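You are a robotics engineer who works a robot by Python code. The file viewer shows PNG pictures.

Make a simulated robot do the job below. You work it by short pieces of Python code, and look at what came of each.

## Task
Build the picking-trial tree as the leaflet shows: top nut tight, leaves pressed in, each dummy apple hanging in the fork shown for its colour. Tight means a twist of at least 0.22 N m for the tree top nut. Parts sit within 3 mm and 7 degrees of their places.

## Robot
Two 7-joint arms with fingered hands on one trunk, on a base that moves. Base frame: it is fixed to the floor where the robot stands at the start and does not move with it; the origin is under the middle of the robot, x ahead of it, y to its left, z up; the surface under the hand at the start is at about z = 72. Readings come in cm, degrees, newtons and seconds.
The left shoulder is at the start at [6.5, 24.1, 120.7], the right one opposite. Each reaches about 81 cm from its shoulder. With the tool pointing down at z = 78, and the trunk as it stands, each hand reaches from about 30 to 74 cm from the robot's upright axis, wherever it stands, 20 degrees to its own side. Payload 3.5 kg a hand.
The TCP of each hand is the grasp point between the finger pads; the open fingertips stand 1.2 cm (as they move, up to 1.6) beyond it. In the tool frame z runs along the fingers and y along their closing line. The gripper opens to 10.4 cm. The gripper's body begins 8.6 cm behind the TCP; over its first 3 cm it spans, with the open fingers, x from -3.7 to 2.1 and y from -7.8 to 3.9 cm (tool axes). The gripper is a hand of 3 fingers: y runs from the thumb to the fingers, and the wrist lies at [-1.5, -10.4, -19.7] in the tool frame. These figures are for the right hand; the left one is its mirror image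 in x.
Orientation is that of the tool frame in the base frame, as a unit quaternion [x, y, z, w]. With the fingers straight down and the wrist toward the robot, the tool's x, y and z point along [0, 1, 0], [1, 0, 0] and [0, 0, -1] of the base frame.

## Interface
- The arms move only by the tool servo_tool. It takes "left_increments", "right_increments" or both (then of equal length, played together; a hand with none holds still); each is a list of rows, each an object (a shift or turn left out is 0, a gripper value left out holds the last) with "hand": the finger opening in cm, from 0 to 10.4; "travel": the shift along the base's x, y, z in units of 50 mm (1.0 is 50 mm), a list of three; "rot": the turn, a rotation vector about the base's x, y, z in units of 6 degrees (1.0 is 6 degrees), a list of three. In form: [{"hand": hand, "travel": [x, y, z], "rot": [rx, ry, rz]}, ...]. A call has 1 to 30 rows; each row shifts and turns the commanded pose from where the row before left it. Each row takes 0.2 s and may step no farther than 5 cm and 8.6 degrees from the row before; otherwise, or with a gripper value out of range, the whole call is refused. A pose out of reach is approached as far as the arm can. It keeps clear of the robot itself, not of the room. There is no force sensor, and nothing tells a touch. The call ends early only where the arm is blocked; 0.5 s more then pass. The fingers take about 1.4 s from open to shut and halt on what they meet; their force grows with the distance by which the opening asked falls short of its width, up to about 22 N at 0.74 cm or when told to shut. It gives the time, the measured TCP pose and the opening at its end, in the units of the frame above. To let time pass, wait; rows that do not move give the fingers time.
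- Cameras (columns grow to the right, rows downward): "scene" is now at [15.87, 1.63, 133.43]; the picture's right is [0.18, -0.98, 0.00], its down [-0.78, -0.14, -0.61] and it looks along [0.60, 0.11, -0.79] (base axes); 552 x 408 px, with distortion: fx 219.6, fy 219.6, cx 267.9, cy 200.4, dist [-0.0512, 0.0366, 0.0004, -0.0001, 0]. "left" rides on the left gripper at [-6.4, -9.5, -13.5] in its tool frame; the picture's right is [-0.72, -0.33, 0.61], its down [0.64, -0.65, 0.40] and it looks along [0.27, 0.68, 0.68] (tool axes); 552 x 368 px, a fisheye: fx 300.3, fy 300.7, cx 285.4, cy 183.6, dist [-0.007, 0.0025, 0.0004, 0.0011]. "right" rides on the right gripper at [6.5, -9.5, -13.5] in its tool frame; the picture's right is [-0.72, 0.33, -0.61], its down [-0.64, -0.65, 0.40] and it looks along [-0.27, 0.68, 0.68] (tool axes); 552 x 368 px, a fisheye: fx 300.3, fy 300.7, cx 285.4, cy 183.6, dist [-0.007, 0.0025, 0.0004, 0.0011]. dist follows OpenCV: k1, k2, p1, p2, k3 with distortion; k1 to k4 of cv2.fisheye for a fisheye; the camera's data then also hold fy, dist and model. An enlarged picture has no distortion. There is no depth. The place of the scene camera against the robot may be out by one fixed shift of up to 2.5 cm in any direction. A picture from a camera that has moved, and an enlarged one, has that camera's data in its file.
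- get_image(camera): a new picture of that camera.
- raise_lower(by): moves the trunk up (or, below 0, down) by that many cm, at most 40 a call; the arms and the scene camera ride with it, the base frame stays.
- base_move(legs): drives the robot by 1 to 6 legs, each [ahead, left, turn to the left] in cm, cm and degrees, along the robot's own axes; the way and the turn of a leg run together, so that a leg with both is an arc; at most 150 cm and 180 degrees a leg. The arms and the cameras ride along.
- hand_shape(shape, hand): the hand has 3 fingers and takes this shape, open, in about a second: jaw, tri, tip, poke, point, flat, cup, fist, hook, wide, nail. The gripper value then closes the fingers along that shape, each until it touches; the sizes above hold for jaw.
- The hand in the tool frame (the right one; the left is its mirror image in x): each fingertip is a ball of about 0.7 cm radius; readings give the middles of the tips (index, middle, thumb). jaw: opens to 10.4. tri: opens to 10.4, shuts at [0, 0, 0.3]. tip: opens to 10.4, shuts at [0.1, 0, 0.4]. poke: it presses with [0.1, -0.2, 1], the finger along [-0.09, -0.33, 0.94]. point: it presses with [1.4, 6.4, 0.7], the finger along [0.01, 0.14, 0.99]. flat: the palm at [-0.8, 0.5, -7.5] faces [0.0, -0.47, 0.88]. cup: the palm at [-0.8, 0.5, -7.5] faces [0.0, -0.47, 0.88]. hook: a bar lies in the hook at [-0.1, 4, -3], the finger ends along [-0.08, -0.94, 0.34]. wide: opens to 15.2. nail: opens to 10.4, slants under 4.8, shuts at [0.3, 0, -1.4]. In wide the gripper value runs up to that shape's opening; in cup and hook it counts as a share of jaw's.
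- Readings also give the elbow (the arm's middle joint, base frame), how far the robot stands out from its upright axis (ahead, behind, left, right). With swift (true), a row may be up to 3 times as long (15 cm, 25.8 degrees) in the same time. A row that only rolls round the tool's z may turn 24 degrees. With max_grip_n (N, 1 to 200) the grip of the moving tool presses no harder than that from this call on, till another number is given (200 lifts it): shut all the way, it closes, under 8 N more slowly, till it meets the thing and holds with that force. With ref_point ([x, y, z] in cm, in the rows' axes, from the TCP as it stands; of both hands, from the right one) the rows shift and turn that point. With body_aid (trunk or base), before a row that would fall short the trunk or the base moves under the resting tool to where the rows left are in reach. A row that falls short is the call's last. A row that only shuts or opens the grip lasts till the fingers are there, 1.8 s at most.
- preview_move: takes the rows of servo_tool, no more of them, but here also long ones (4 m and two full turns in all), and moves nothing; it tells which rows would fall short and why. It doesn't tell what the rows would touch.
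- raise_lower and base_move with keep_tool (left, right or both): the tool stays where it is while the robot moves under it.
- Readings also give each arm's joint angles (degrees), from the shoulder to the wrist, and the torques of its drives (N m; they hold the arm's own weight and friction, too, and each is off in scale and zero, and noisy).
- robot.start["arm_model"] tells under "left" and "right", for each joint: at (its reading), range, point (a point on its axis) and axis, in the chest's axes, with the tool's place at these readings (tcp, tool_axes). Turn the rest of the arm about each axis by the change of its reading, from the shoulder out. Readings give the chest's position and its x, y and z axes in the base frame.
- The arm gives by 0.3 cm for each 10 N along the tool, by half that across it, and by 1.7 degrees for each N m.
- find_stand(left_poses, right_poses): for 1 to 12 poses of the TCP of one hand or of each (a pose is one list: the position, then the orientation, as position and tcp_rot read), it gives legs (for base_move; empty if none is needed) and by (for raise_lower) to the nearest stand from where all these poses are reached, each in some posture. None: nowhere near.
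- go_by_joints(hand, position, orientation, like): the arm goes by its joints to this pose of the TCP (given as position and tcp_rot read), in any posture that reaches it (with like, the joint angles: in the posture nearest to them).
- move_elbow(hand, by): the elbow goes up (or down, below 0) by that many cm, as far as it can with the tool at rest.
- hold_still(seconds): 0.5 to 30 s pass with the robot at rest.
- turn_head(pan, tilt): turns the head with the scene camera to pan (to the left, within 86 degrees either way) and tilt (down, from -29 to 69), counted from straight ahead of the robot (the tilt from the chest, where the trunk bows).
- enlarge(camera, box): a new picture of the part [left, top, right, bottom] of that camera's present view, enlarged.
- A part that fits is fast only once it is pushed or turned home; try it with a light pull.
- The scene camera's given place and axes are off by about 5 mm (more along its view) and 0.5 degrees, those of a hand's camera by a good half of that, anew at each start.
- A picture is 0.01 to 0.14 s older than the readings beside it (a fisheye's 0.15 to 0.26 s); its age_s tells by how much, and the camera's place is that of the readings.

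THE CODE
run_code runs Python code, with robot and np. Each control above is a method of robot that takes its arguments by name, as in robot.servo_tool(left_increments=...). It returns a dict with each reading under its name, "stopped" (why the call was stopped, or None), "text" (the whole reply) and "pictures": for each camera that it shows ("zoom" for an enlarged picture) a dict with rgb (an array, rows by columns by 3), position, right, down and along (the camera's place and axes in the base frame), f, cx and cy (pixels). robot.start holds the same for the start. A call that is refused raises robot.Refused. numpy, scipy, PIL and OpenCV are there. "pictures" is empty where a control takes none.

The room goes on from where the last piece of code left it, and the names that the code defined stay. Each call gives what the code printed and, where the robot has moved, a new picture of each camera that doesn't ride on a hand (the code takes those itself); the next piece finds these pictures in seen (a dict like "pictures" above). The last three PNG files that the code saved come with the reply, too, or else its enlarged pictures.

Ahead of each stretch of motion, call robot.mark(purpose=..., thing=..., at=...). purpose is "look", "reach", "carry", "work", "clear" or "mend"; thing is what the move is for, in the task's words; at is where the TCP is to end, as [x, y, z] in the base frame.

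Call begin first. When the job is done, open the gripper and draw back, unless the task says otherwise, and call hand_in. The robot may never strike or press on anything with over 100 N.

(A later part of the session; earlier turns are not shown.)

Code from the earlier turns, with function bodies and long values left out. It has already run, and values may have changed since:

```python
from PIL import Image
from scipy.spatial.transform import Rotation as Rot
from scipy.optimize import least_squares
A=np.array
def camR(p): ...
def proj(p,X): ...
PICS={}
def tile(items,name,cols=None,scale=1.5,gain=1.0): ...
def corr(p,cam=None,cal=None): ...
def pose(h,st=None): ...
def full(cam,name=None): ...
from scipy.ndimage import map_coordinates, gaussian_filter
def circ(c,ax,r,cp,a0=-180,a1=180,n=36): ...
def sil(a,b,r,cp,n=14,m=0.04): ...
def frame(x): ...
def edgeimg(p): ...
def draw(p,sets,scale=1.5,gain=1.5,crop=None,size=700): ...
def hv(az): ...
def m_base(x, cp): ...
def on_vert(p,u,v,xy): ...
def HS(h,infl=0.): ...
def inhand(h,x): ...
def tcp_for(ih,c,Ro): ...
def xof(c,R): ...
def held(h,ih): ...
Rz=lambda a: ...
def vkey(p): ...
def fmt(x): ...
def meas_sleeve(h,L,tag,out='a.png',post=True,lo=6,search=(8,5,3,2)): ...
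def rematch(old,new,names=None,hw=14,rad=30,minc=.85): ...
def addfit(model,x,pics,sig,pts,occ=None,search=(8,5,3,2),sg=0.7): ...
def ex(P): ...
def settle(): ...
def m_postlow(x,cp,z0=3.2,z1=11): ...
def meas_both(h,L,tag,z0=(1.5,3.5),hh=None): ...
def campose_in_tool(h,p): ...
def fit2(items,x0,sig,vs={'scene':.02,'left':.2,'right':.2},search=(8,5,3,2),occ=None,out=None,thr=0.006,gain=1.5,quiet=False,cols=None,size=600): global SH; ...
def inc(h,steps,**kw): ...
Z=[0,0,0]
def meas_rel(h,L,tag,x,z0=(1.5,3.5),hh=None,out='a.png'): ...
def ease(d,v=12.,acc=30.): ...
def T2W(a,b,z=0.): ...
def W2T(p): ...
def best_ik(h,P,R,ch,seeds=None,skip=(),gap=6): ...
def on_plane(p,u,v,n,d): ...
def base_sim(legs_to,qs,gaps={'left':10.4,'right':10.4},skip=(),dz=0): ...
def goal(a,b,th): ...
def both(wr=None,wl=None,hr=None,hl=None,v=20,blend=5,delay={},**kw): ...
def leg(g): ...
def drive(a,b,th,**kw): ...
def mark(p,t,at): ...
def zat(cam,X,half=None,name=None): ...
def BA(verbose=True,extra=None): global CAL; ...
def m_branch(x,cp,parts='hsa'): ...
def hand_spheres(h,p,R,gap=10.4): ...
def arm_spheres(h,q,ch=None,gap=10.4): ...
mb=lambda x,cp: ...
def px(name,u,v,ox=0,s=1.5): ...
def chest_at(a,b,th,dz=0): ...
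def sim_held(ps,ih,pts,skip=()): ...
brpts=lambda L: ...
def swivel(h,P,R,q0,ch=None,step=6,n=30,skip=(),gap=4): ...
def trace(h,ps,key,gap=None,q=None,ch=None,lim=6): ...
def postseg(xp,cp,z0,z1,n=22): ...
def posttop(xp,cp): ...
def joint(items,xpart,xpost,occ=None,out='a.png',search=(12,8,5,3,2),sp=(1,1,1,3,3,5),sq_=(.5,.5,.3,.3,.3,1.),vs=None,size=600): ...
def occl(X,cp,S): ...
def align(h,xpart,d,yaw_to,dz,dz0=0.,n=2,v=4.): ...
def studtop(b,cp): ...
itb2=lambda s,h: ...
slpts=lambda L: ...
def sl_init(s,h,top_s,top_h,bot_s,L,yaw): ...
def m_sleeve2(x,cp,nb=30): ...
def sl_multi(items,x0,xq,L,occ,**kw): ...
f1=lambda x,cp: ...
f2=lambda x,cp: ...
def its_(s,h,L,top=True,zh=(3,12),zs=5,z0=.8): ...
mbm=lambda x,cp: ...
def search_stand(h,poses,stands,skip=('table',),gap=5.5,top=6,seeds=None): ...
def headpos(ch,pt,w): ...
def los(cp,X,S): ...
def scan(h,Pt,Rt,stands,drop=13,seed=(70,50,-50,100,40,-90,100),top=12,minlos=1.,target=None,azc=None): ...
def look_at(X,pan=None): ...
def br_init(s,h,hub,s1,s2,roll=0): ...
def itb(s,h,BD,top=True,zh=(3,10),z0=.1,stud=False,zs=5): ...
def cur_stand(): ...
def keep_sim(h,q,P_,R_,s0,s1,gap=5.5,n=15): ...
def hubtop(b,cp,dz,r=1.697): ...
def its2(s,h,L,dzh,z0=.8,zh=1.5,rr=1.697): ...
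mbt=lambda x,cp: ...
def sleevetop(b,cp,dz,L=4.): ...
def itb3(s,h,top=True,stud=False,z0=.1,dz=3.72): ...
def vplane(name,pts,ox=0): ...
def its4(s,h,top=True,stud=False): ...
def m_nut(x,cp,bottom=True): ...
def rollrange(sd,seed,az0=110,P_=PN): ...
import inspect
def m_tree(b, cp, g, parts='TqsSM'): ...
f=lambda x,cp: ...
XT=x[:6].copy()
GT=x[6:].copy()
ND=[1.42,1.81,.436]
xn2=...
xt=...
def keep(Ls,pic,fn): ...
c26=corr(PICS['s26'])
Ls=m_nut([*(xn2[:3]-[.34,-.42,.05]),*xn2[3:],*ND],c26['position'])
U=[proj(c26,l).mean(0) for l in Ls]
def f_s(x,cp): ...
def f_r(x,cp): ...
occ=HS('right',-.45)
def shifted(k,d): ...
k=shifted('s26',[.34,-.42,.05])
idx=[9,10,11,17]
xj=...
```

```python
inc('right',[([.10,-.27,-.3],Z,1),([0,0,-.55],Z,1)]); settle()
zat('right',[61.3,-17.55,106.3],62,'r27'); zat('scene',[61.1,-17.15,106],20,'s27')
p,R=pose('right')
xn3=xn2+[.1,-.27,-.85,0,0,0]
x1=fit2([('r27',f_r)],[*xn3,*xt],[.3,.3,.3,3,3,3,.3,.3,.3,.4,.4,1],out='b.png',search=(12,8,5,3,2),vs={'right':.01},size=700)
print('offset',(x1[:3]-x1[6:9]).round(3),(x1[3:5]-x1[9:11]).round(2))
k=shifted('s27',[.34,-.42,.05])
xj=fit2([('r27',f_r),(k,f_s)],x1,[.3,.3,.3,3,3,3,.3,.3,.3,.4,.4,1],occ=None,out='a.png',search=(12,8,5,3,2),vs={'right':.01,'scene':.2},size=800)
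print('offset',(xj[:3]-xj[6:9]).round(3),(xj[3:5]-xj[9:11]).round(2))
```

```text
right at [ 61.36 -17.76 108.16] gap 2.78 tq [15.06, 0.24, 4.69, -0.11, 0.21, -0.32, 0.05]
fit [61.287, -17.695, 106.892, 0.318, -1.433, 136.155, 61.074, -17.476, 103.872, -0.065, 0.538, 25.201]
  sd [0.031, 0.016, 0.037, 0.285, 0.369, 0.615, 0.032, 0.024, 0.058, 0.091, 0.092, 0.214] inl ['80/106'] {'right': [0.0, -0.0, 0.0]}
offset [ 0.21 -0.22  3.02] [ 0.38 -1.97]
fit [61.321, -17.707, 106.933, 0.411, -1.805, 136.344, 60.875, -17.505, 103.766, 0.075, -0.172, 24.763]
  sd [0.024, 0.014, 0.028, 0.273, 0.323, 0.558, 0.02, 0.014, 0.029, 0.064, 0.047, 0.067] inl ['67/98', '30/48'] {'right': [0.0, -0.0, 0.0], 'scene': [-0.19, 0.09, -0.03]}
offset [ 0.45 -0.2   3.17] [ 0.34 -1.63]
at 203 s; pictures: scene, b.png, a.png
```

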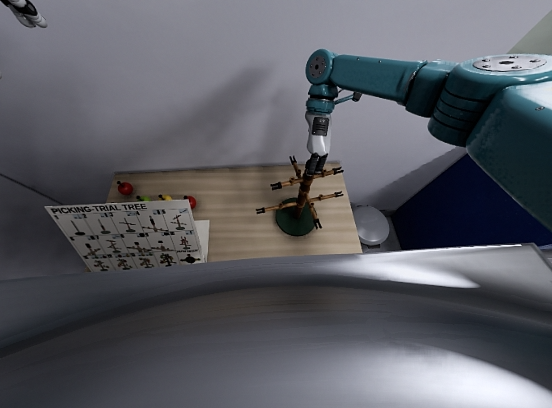

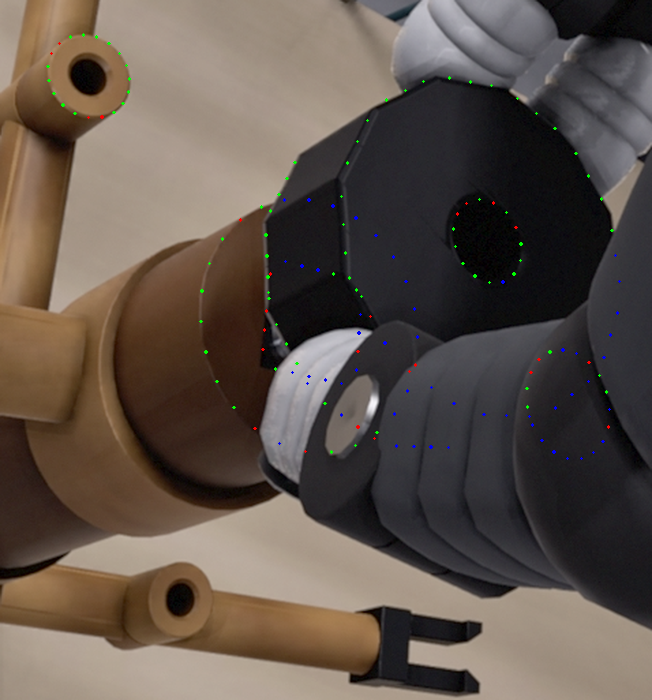

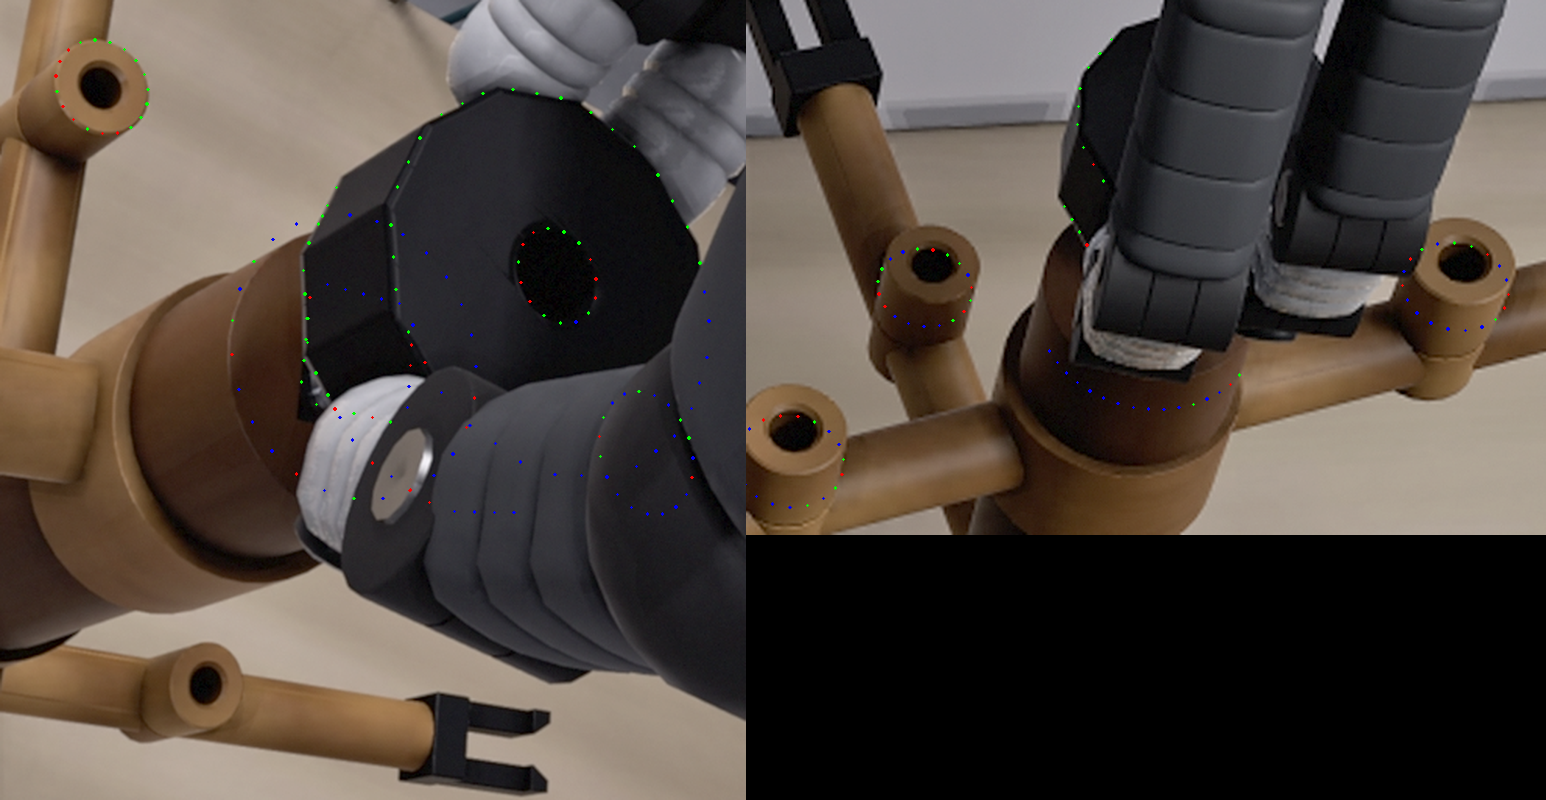

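```python
from matplotlib.path import Path as MPath
```

```text
Traceback (most recent call last):
  File "code138", line 1, in <module>
    from matplotlib.path import Path as MPath
ModuleNotFoundError: No module named 'matplotlib'
at 203 s; pictures: none, as the robot has not moved
```

```python
import cv2
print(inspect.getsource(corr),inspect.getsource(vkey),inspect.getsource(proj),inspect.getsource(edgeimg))
tile([PICS['r27'],PICS['s27']],'a.png',gain=2.0)
```

```text
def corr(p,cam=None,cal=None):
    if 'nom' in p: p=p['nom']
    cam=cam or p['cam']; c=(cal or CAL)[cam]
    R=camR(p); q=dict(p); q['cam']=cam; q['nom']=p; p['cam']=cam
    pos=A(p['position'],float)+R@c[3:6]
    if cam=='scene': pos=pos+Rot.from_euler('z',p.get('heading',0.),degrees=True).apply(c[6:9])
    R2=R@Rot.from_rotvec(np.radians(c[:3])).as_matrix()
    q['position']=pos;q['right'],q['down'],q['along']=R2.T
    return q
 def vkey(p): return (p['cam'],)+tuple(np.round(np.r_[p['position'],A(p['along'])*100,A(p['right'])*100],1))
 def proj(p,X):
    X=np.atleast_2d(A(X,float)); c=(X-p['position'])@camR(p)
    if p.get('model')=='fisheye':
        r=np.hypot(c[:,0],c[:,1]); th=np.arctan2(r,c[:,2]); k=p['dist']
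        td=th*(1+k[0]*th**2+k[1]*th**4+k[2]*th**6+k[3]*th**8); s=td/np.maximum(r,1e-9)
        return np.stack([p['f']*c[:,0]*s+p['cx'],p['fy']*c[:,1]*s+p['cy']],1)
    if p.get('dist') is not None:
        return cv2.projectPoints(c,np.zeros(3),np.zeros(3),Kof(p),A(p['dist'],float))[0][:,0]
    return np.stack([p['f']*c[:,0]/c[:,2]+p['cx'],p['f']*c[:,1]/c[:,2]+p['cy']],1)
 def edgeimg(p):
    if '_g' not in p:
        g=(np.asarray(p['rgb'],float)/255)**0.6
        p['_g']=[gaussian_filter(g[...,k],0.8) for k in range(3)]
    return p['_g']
at 203 s; pictures: a.png
```

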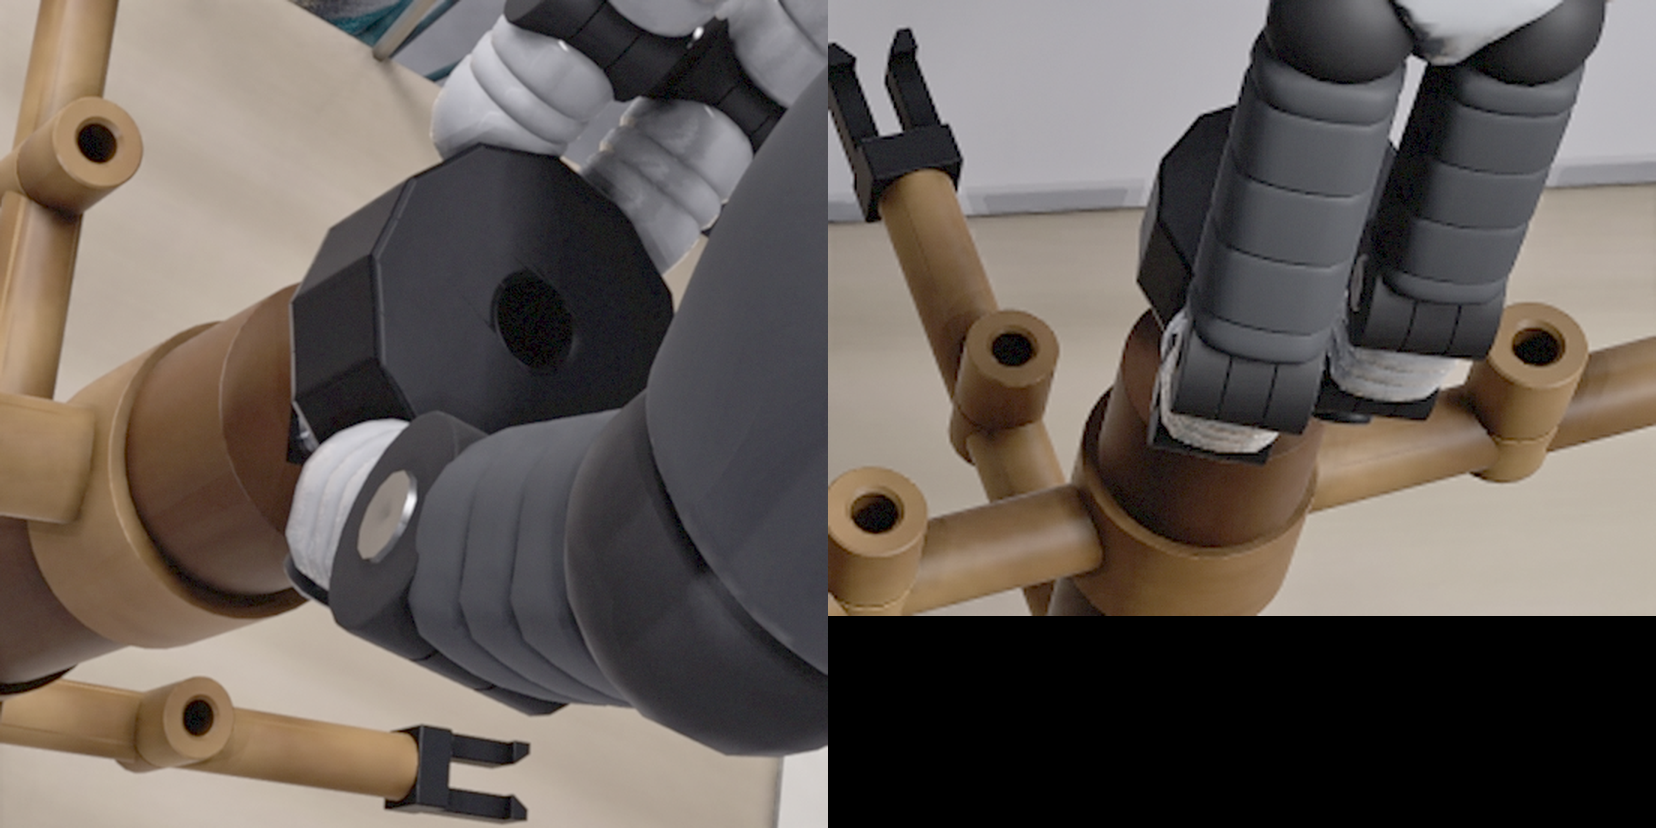

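```python
def inpoly(U,polys,ox=0):
    m=np.zeros(len(U),bool)
    for P_ in polys:
        C=((A(P_,float)-[ox,0]+.5)/1.5-.5).astype(np.float32); m|=A([cv2.pointPolygonTest(C,(float(u),float(v)),False)>=0 for u,v in U])
    return m
def fit3(items,x0,sig,vs=None,vr=.3,sh0=None,search=(8,5,3,2),out=None,thr=0.006,gain=1.8,size=750,quiet=False):
    """items: (pic, model, hide(U,X,cp)->bool or None); each view may shift (vs) and turn (vr deg) about the model's middle"""
    vs={'scene':.3,'left':.02,'right':.02,**(vs or {})}; sh0=sh0 or {}
    x0=A(x0,float); x=x0.copy(); sig=A(sig,float); fr=sig>0; nf=fr.sum()
    ps=[PICS[it[0]] for it in items]; C0=[corr(p) for p in ps]
    keys=sorted({p['cam'] for p in ps}); vi=[keys.index(p['cam']) for p in ps]; vsg=A([[vs[k]]*3+[vr]*3 for k in keys]); s0=A([[*sh0.get(k,[0,0,0]),0,0,0] for k in keys],float); sh=s0.copy()
    M=lambda x,i:items[i][1](x,C0[i]['position']); mid=np.vstack(M(x,0)).mean(0)
    def cam(i,sh):
        c=dict(C0[i]); s=sh[vi[i]]; Q=Rot.from_rotvec(np.radians(s[3:])).as_matrix(); c['position']=mid+Q@(C0[i]['position']+s[:3]-mid)
        for k in('right','down','along'): c[k]=Q@A(c[k])
        return c
    for w in search:
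        D=[]
        for i,p in enumerate(ps):
            c=cam(i,sh); Ls=M(x,i); U=[proj(c,l) for l in Ls]; T=np.vstack([np.gradient(u,axis=0) for u in U]); U=np.vstack(U); X=np.vstack(Ls)
            T/=np.maximum(np.linalg.norm(T,axis=1),1e-9)[:,None]; N=np.stack([-T[:,1],T[:,0]],1)
            s=np.arange(-w-1,w+1.01,.25); G=edgeimg(p); H,W=G[0].shape; g=0
            for ch in G:
                pr=0
                for tt in(-1.5,0,1.5):
                    Q=U[:,None]+s[None,:,None]*N[:,None]+tt*T[:,None]; pr=pr+map_coordinates(ch,[Q[...,1],Q[...,0]],order=1,mode='nearest')/3
                g=g+(pr[:,4:]-pr[:,:-4])**2
            g=np.sqrt(g/3); s2=s[2:-2]; k=np.argmax(g*np.exp(-.5*(s2/w)**2),1); ii=np.arange(len(k)); gm=g[ii,k]
            kk=np.clip(k,1,len(s2)-2); den=g[ii,kk-1]-2*g[ii,kk]+g[ii,kk+1]
            off=s2[kk]+.25*np.clip(np.where(den<0,.5*(g[ii,kk-1]-g[ii,kk+1])/np.minimum(den,-1e-12),0),-2,2)
            ok=(gm>thr)&(k>0)&(k<len(s2)-1)&(U[:,0]>3)&(U[:,0]<W-4)&(U[:,1]>3)&(U[:,1]<H-4)
            if len(items[i])>2 and items[i][2]: ok&=~items[i][2](U,X,c['position'])
            D.append((U+off[:,None]*N,N,ok,np.clip(gm/0.03,.3,1),max(.6,w/5)))
        def f(y,det=False):
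            xx=x.copy(); xx[fr]=y[:nf]; s_=y[nf:].reshape(-1,6); r=[]
            for i,(E,N,ok,wt,k_) in enumerate(D):
                e=((proj(cam(i,s_),np.vstack(M(xx,i)))-E)*N).sum(1)[ok]
                r.append(e if det else wt[ok]*np.sign(e)*k_*np.sqrt(np.log1p((e/k_)**2))/.7)
            if det: return r
            return np.r_[np.concatenate(r),(xx-x0)[fr]/sig[fr],((s_-s0)/vsg).ravel()]
        s=least_squares(f,np.r_[x[fr],sh.ravel()],x_scale='jac',max_nfev=20); x[fr]=s.x[:nf]; sh=s.x[nf:].reshape(-1,6)
    e=f(s.x,True); cov=np.linalg.pinv(s.jac.T@s.jac); sd=np.sqrt(np.diag(cov))[:nf]
    if not quiet:
        print('fit',np.round(x,3).tolist()); print('  sd',sd.round(3).tolist(),'inl',[f"{(abs(a)<1).sum()}/{len(a)}" for a in e],{k:fmt(v) for k,v in zip(keys,sh)})
    if out:
        ims=[]
        for i,p in enumerate(ps):
            U=proj(cam(i,sh),np.vstack(M(x,i))); E,N,ok,_,_=D[i]; good=ok&(abs(((U-E)*N).sum(1))<1)
            ims.append(draw(p,[(U[good],'lime'),(U[ok&~good],'red'),(U[~ok],'blue')],1.5,gain,crop=U,size=size))
        nc=min(len(ims),2 if len(ims)==4 else 3); w=max(i.width for i in ims); h=max(i.height for i in ims); o=Image.new('RGB',(w*nc,h*((len(ims)+nc-1)//nc)))
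        for k,i in enumerate(ims): o.paste(i,(k%nc*w,k//nc*h))
        o.save(out)
    global SH; SH={k:v[:3] for k,v in zip(keys,sh)}
    return x
def mT(b,cp,n=40):
    c,R=frame(b); z=R[:,2]; t=c+R@GT[:3]; return [circ(t,z,1.492,cp,n=n)]+sil(t-z*2.1,t,1.492,cp,8)
thumb=[(270,420),(420,400),(640,380),(700,200),(828,50),(828,828),(300,640),(275,560)]
nutp=[(280,270),(330,210),(480,130),(690,300),(640,420),(280,470)]
fing=[(1222,0),(1656,0),(1515,330),(1470,430),(1310,440),(1280,475),(1140,460),(1165,320),(1190,260)]
mn=lambda x,cp:m_nut([*x[:6],*ND],cp)
def nut_r(U,X,cp): return inpoly(U,[thumb])
its=[('r27',mn,nut_r),('r27',lambda x,cp:mT(x[6:],cp),lambda U,X,cp:inpoly(U,[thumb,nutp])),
     ('s27',mn,lambda U,X,cp:inpoly(U,[fing],828)),('s27',lambda x,cp:mT(x[6:],cp)+m_tree(x[6:],cp,GT,'S'),lambda U,X,cp:inpoly(U,[fing,[(1130,310),(1130,100),(1300,100),(1300,330)]],828))]
xj=fit3(its,[61.3,-17.7,106.9,.4,-1.5,136,61.35,-17.7,104.05,0,0,24.2],[.3,.3,.3,3,3,3,.3,.3,.3,.1,.1,1],sh0={'scene':[.34,-.52,.05]},out='a.png',search=(16,12,8,5,3,2))
print('offset',(xj[:3]-xj[6:9]).round(3),(xj[3:5]-xj[9:11]).round(2))
```

```text
fit [61.286, -17.692, 106.89, 0.559, -1.414, 136.228, 61.154, -17.498, 103.991, -0.016, 0.016, 24.247]
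  sd [0.038, 0.024, 0.044, 0.343, 0.443, 0.638, 0.034, 0.027, 0.054, 0.095, 0.097, 0.308] inl ['38/43', '18/20', '11/12', '47/51'] {'right': [0.0, -0.0, 0.0, 0.3, -0.1, 0.0], 'scene': [0.18, -0.32, -0.11, -0.18, -0.06, -0.01]}
offset [ 0.13 -0.19  2.9 ] [ 0.57 -1.43]
at 203 s; pictures: a.png
```

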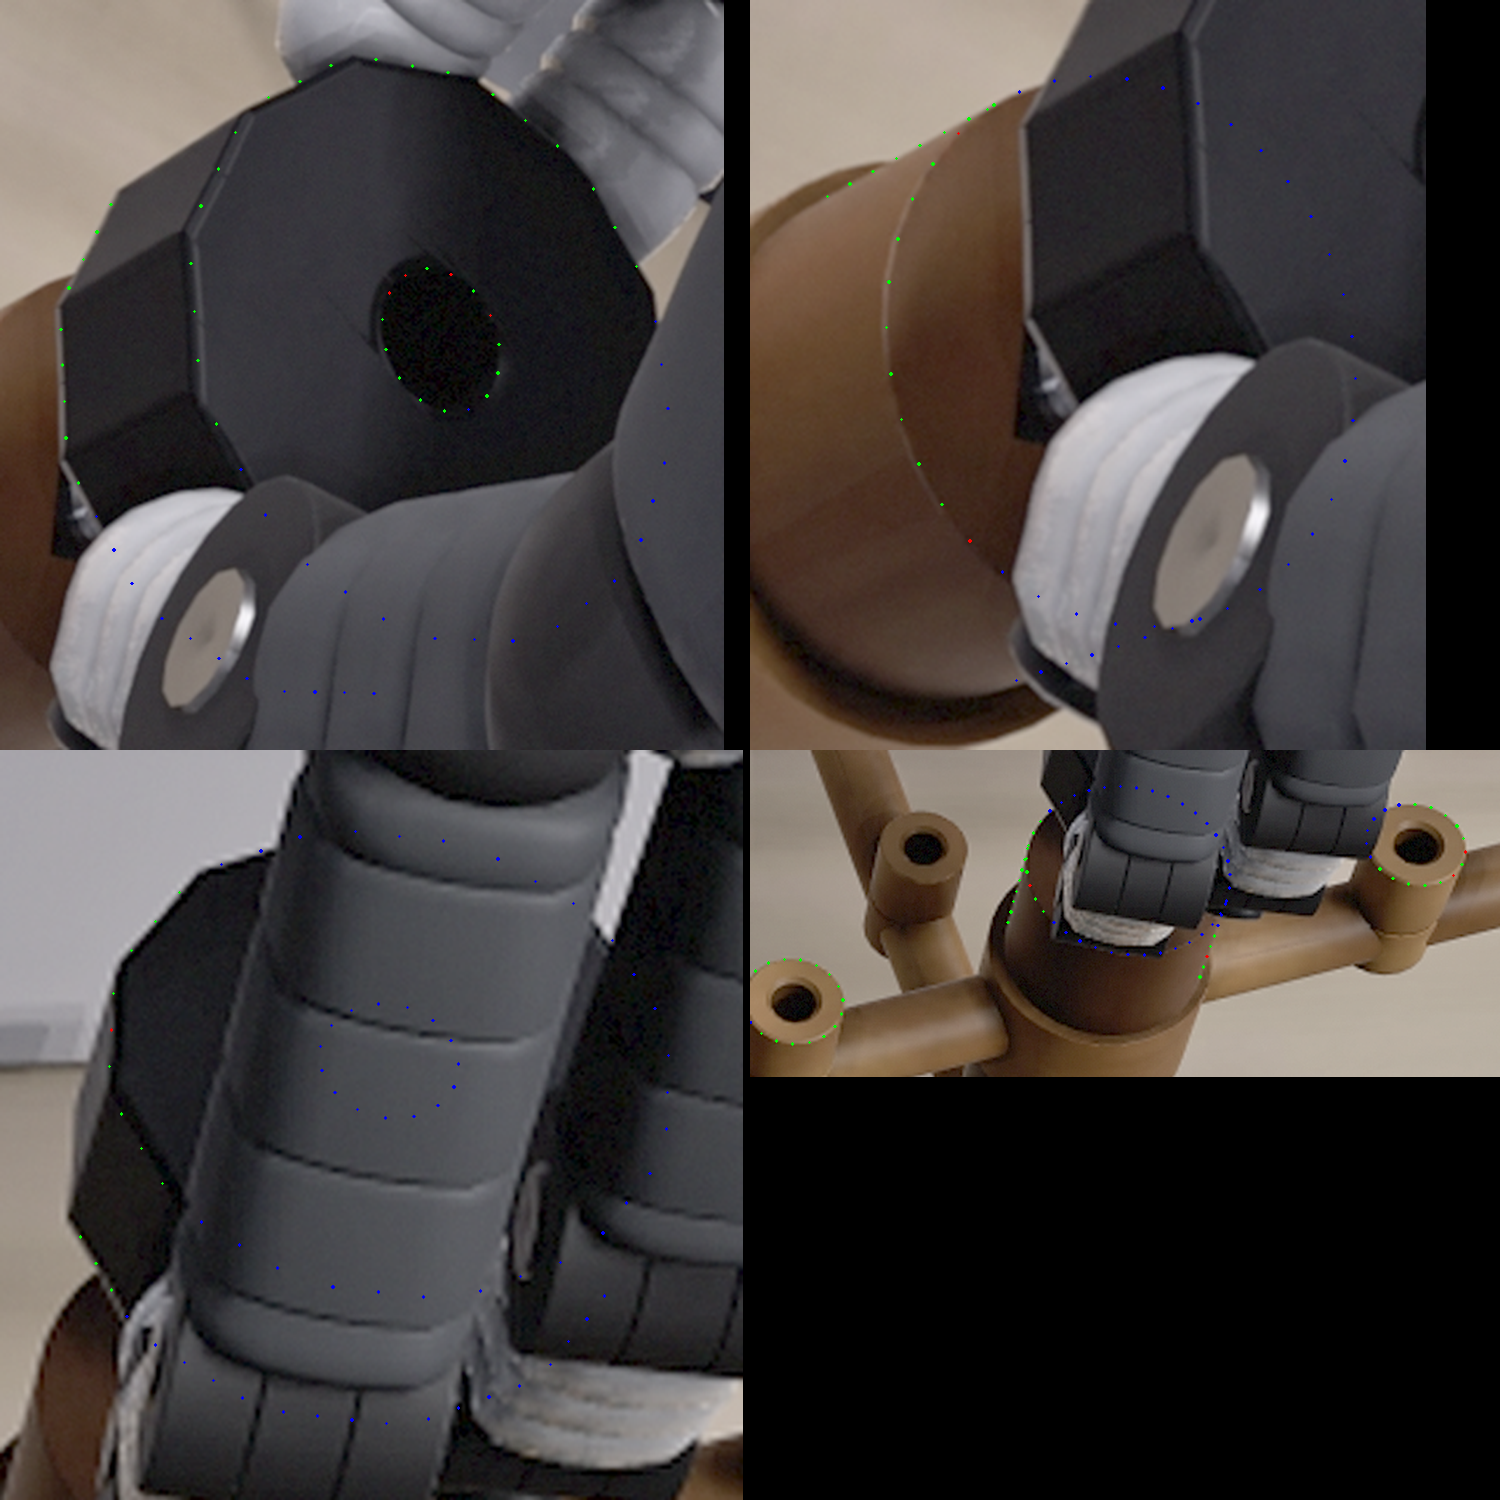

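```python
def nutfit(tag,xg,sh,out='a.png',dv=(0,0),search=(12,8,5,3,2)):
    zat('right',xg[:3]+[0,0,-.6],62,'r'+tag); zat('scene',[61.1,-17.15,106],20,'s'+tag)
    mv=lambda P_:(A(P_,float)+dv).tolist()
    its=[('r'+tag,mn,nut_r),('r'+tag,lambda x,cp:mT(x[6:],cp),lambda U,X,cp:inpoly(U,[thumb,nutp])),
     ('s'+tag,mn,lambda U,X,cp:inpoly(U,[mv(fing)],828)),('s'+tag,lambda x,cp:mT(x[6:],cp)+m_tree(x[6:],cp,GT,'S'),lambda U,X,cp:inpoly(U,[mv(fing),mv([(1130,310),(1130,100),(1300,100),(1300,330)])],828))]
    x=fit3(its,xg,[.3,.3,.3,3,3,3,.3,.3,.3,.1,.1,1],sh0={'scene':sh},out=out,search=search)
    print('offset',(x[:3]-x[6:9]).round(3),(x[3:5]-x[9:11]).round(2)); return x
ih=inhand('right',xj[:6]); sh=SH['scene'].copy()
inc('right',[([-.11,.16,-.25],Z,2)]); settle()
xg=A([*held('right',ih),*xj[6:]]); print(xg.round(2))
xj2=nutfit('28',xg,sh,dv=(-10,10))
```

```text
right at [ 61.05 -17.75 107.96] gap 2.78 tq [15.37, -0.32, 4.45, 1.37, 0.39, -0.36, 0.15]
[ 61.17 -17.68 106.55   0.56  -1.41 136.23  61.15 -17.5  103.99  -0.02   0.02  24.25]
fit [61.157, -17.417, 106.528, 0.381, -1.141, 136.402, 61.195, -17.354, 103.862, -0.037, 0.028, 24.231]
  sd [0.039, 0.025, 0.045, 0.353, 0.431, 0.654, 0.035, 0.027, 0.055, 0.096, 0.098, 0.312] inl ['34/37', '14/14', '13/14', '43/48'] {'right': [-0.0, -0.0, 0.0, 0.37, -0.14, 0.02], 'scene': [0.22, -0.17, -0.22, -0.19, 0.03, -0.02]}
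offset [-0.04 -0.06  2.67] [ 0.42 -1.17]
at 204 s; pictures: scene, a.png
```

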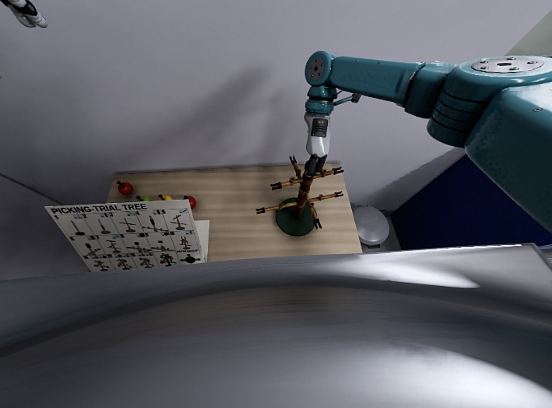

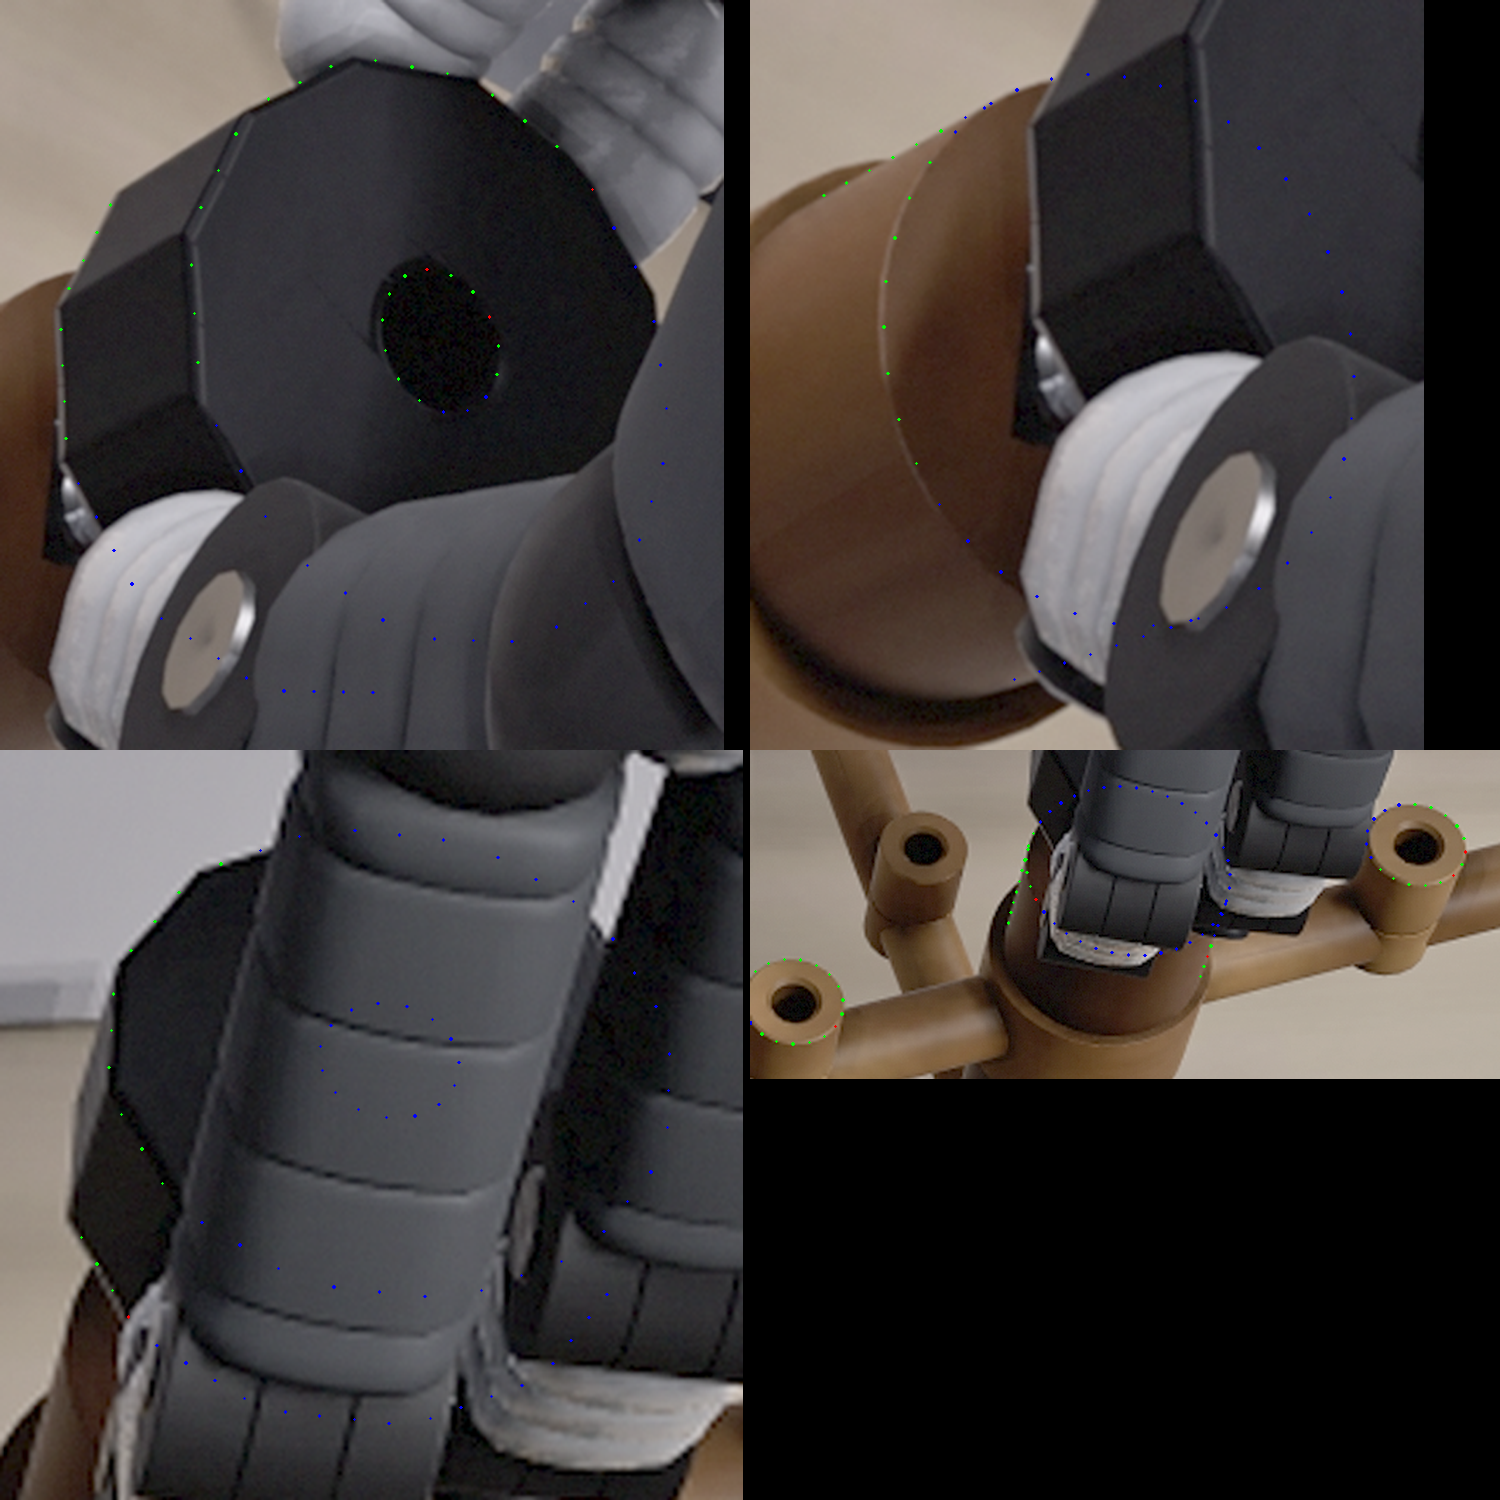

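```python
ih=inhand('right',xj2[:6]); sh=SH['scene'].copy()
inc('right',[([.03,.04,-.2],Z,1),([0,0,-.4],Z,2)]); settle()
xg=A([*(xj2[:3]+[.03,.04,-.55]),*xj2[3:]])
xj3=nutfit('29',xg,sh,dv=(-14,28))
print(inhand('right',xj3[:6])[0],ih[0])
```

```text
right at [ 61.04 -17.57 107.2 ] gap 2.77 tq [15.23, -0.01, 4.4, 1.52, 0.57, -0.18, 0.03]
fit [61.069, -17.325, 106.01, -0.407, -1.083, 135.411, 61.092, -17.363, 104.023, -0.049, 0.04, 24.259]
  sd [0.038, 0.025, 0.043, 0.353, 0.409, 0.64, 0.035, 0.026, 0.052, 0.096, 0.098, 0.31] inl ['34/41', '9/9', '11/14', '40/45'] {'right': [0.0, -0.0, -0.0, 0.34, -0.07, 0.01], 'scene': [0.14, -0.19, -0.1, -0.23, -0.05, -0.0]}
offset [-0.02  0.04  1.99] [-0.36 -1.12]
[-0.26 -0.03  1.19] [-0.34 -0.12  1.43]
at 205 s; pictures: scene, a.png
```

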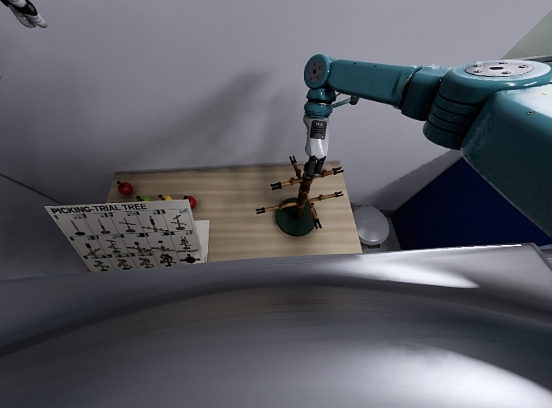

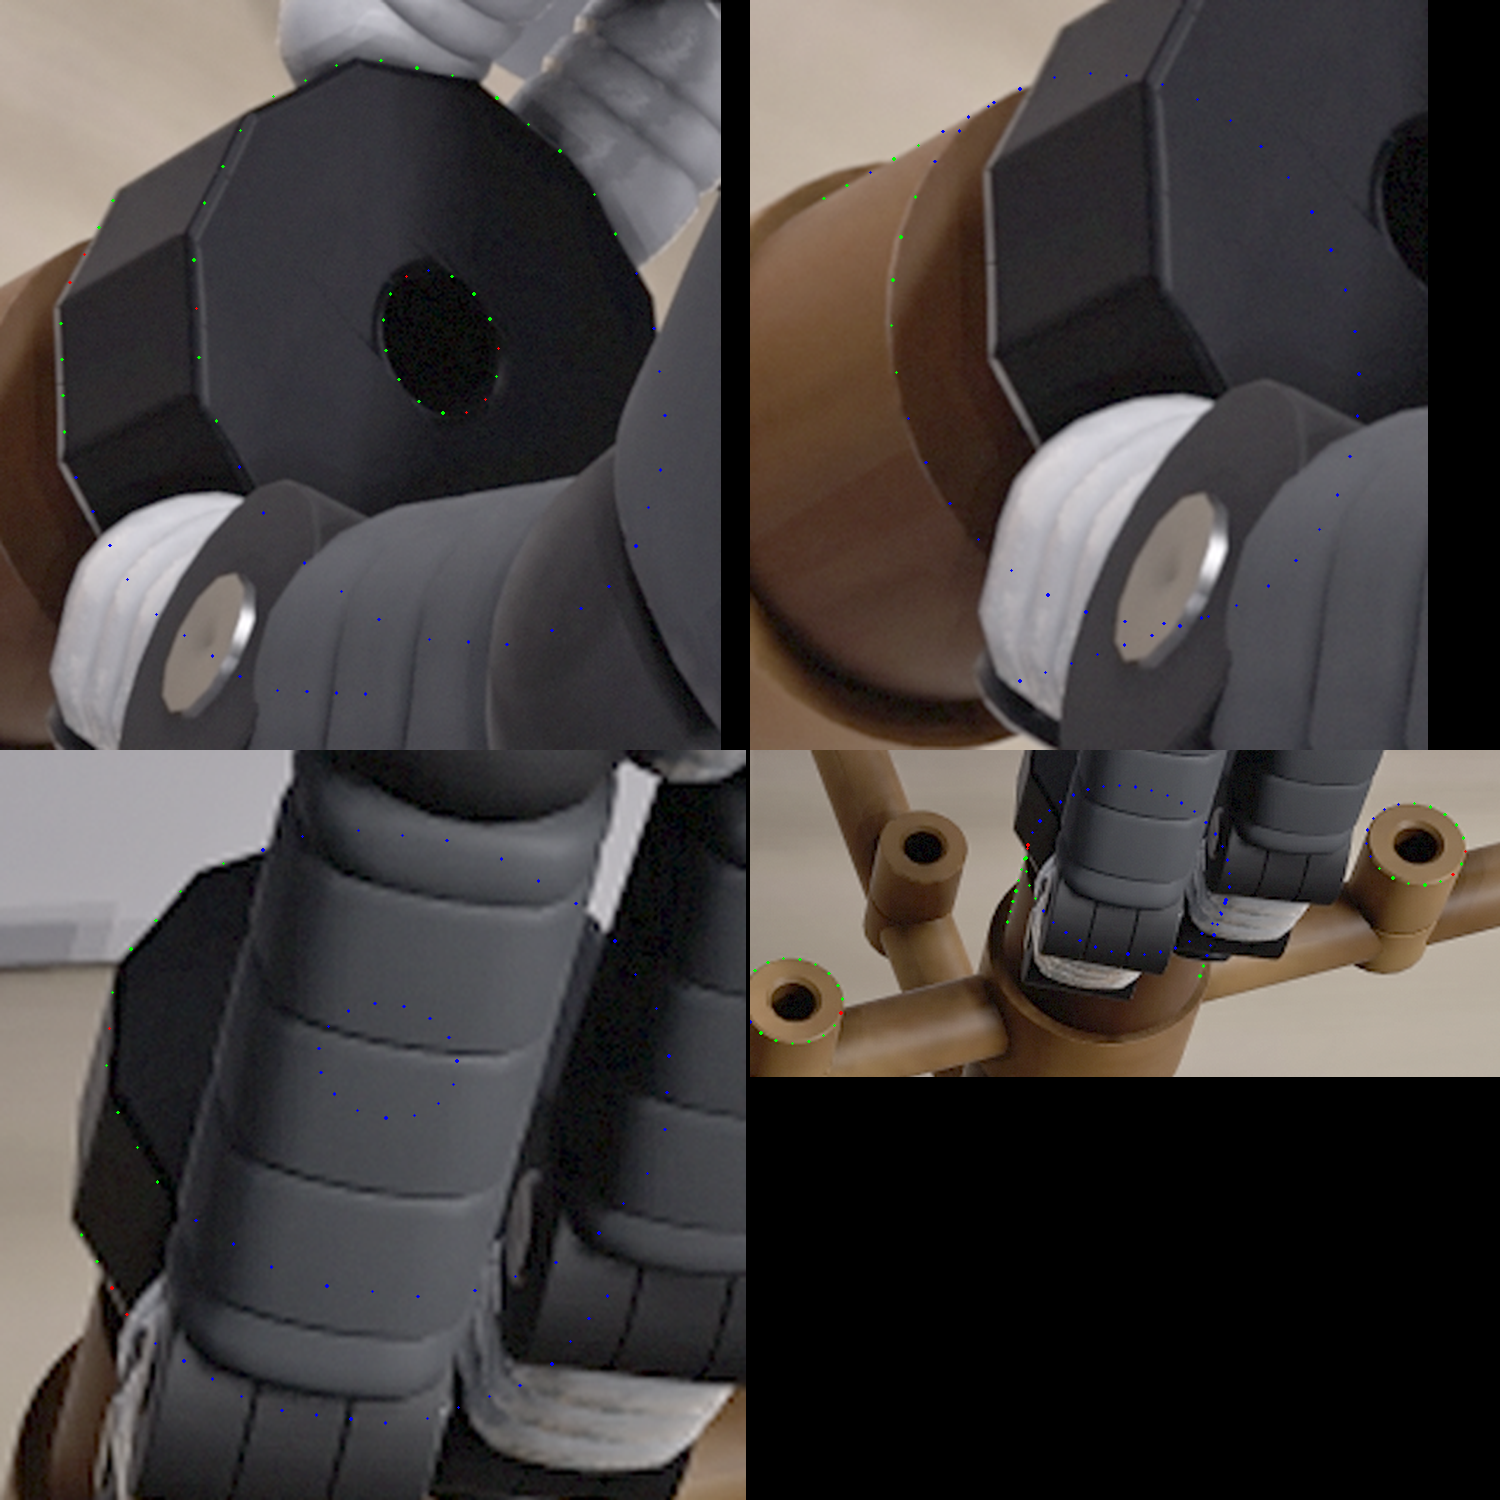

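```python
CT=A([6.5,-9.5,-13.5])
def toolpic(h,box,name):
    """enlarged hand picture with the camera's place given in the tool frame (free of pose noise)"""
    f=full(h); p=robot.enlarge(camera=h,box=[float(b) for b in box])['pictures']['zoom']; p['cam']=h; PICS[name+'w']=p
    s=1 if h=='right' else -1
    if (h,tuple(box)) not in TOOLC:
        P_,R_=pose(h); TOOLC[h,tuple(box)]=(R_.T@(A(p['position'])-P_),R_.T@camR(p)); print('cam in tool',TOOLC[h,tuple(box)][0],(R_.T@camR(f)).T.round(3).tolist())
    return p
TOOLC={}
c=corr(full('right')); print(proj(c,xj3[:3]+[0,0,.7]))
BOXN=[180,170,290,260]
pa=toolpic('right',BOXN,'n0')
inc('right',[([0,0,-.3],Z,2)]); settle()
pb=toolpic('right',BOXN,'n1')
xg=A([*(xj3[:3]+[0,0,-.3]),*xj3[3:]]); xj4=nutfit('30',xg,SH['scene'].copy(),dv=(-17,38),out='b.png')
d=np.abs(pa['rgb'].astype(int)-pb['rgb'].astype(int)).clip(0,85)*3
tile([pb,dict(rgb=d)],'a.png',gain=1.6)
```

```text
[[274.44 245.66]]
cam in tool [  6.45  -9.49 -13.61] [[-0.719, 0.326, -0.614], [-0.641, -0.653, 0.405], [-0.269, 0.684, 0.678]]
right at [ 61.09 -17.64 107.06] gap 2.77 tq [15.76, -0.31, 4.31, 0.33, 0.36, -0.26, 0.06]
fit [61.128, -17.428, 105.658, 0.111, -1.192, 135.939, 61.145, -17.461, 103.929, -0.072, 0.051, 24.241]
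  sd [0.038, 0.025, 0.043, 0.359, 0.406, 0.68, 0.034, 0.026, 0.051, 0.096, 0.098, 0.313] inl ['35/43', '14/14', '13/14', '37/41'] {'right': [-0.0, 0.0, 0.0, 0.39, -0.1, 0.01], 'scene': [0.16, -0.29, -0.14, -0.19, 0.02, -0.02]}
offset [-0.02  0.03  1.73] [ 0.18 -1.24]
at 207 s; pictures: scene, b.png, a.png
```

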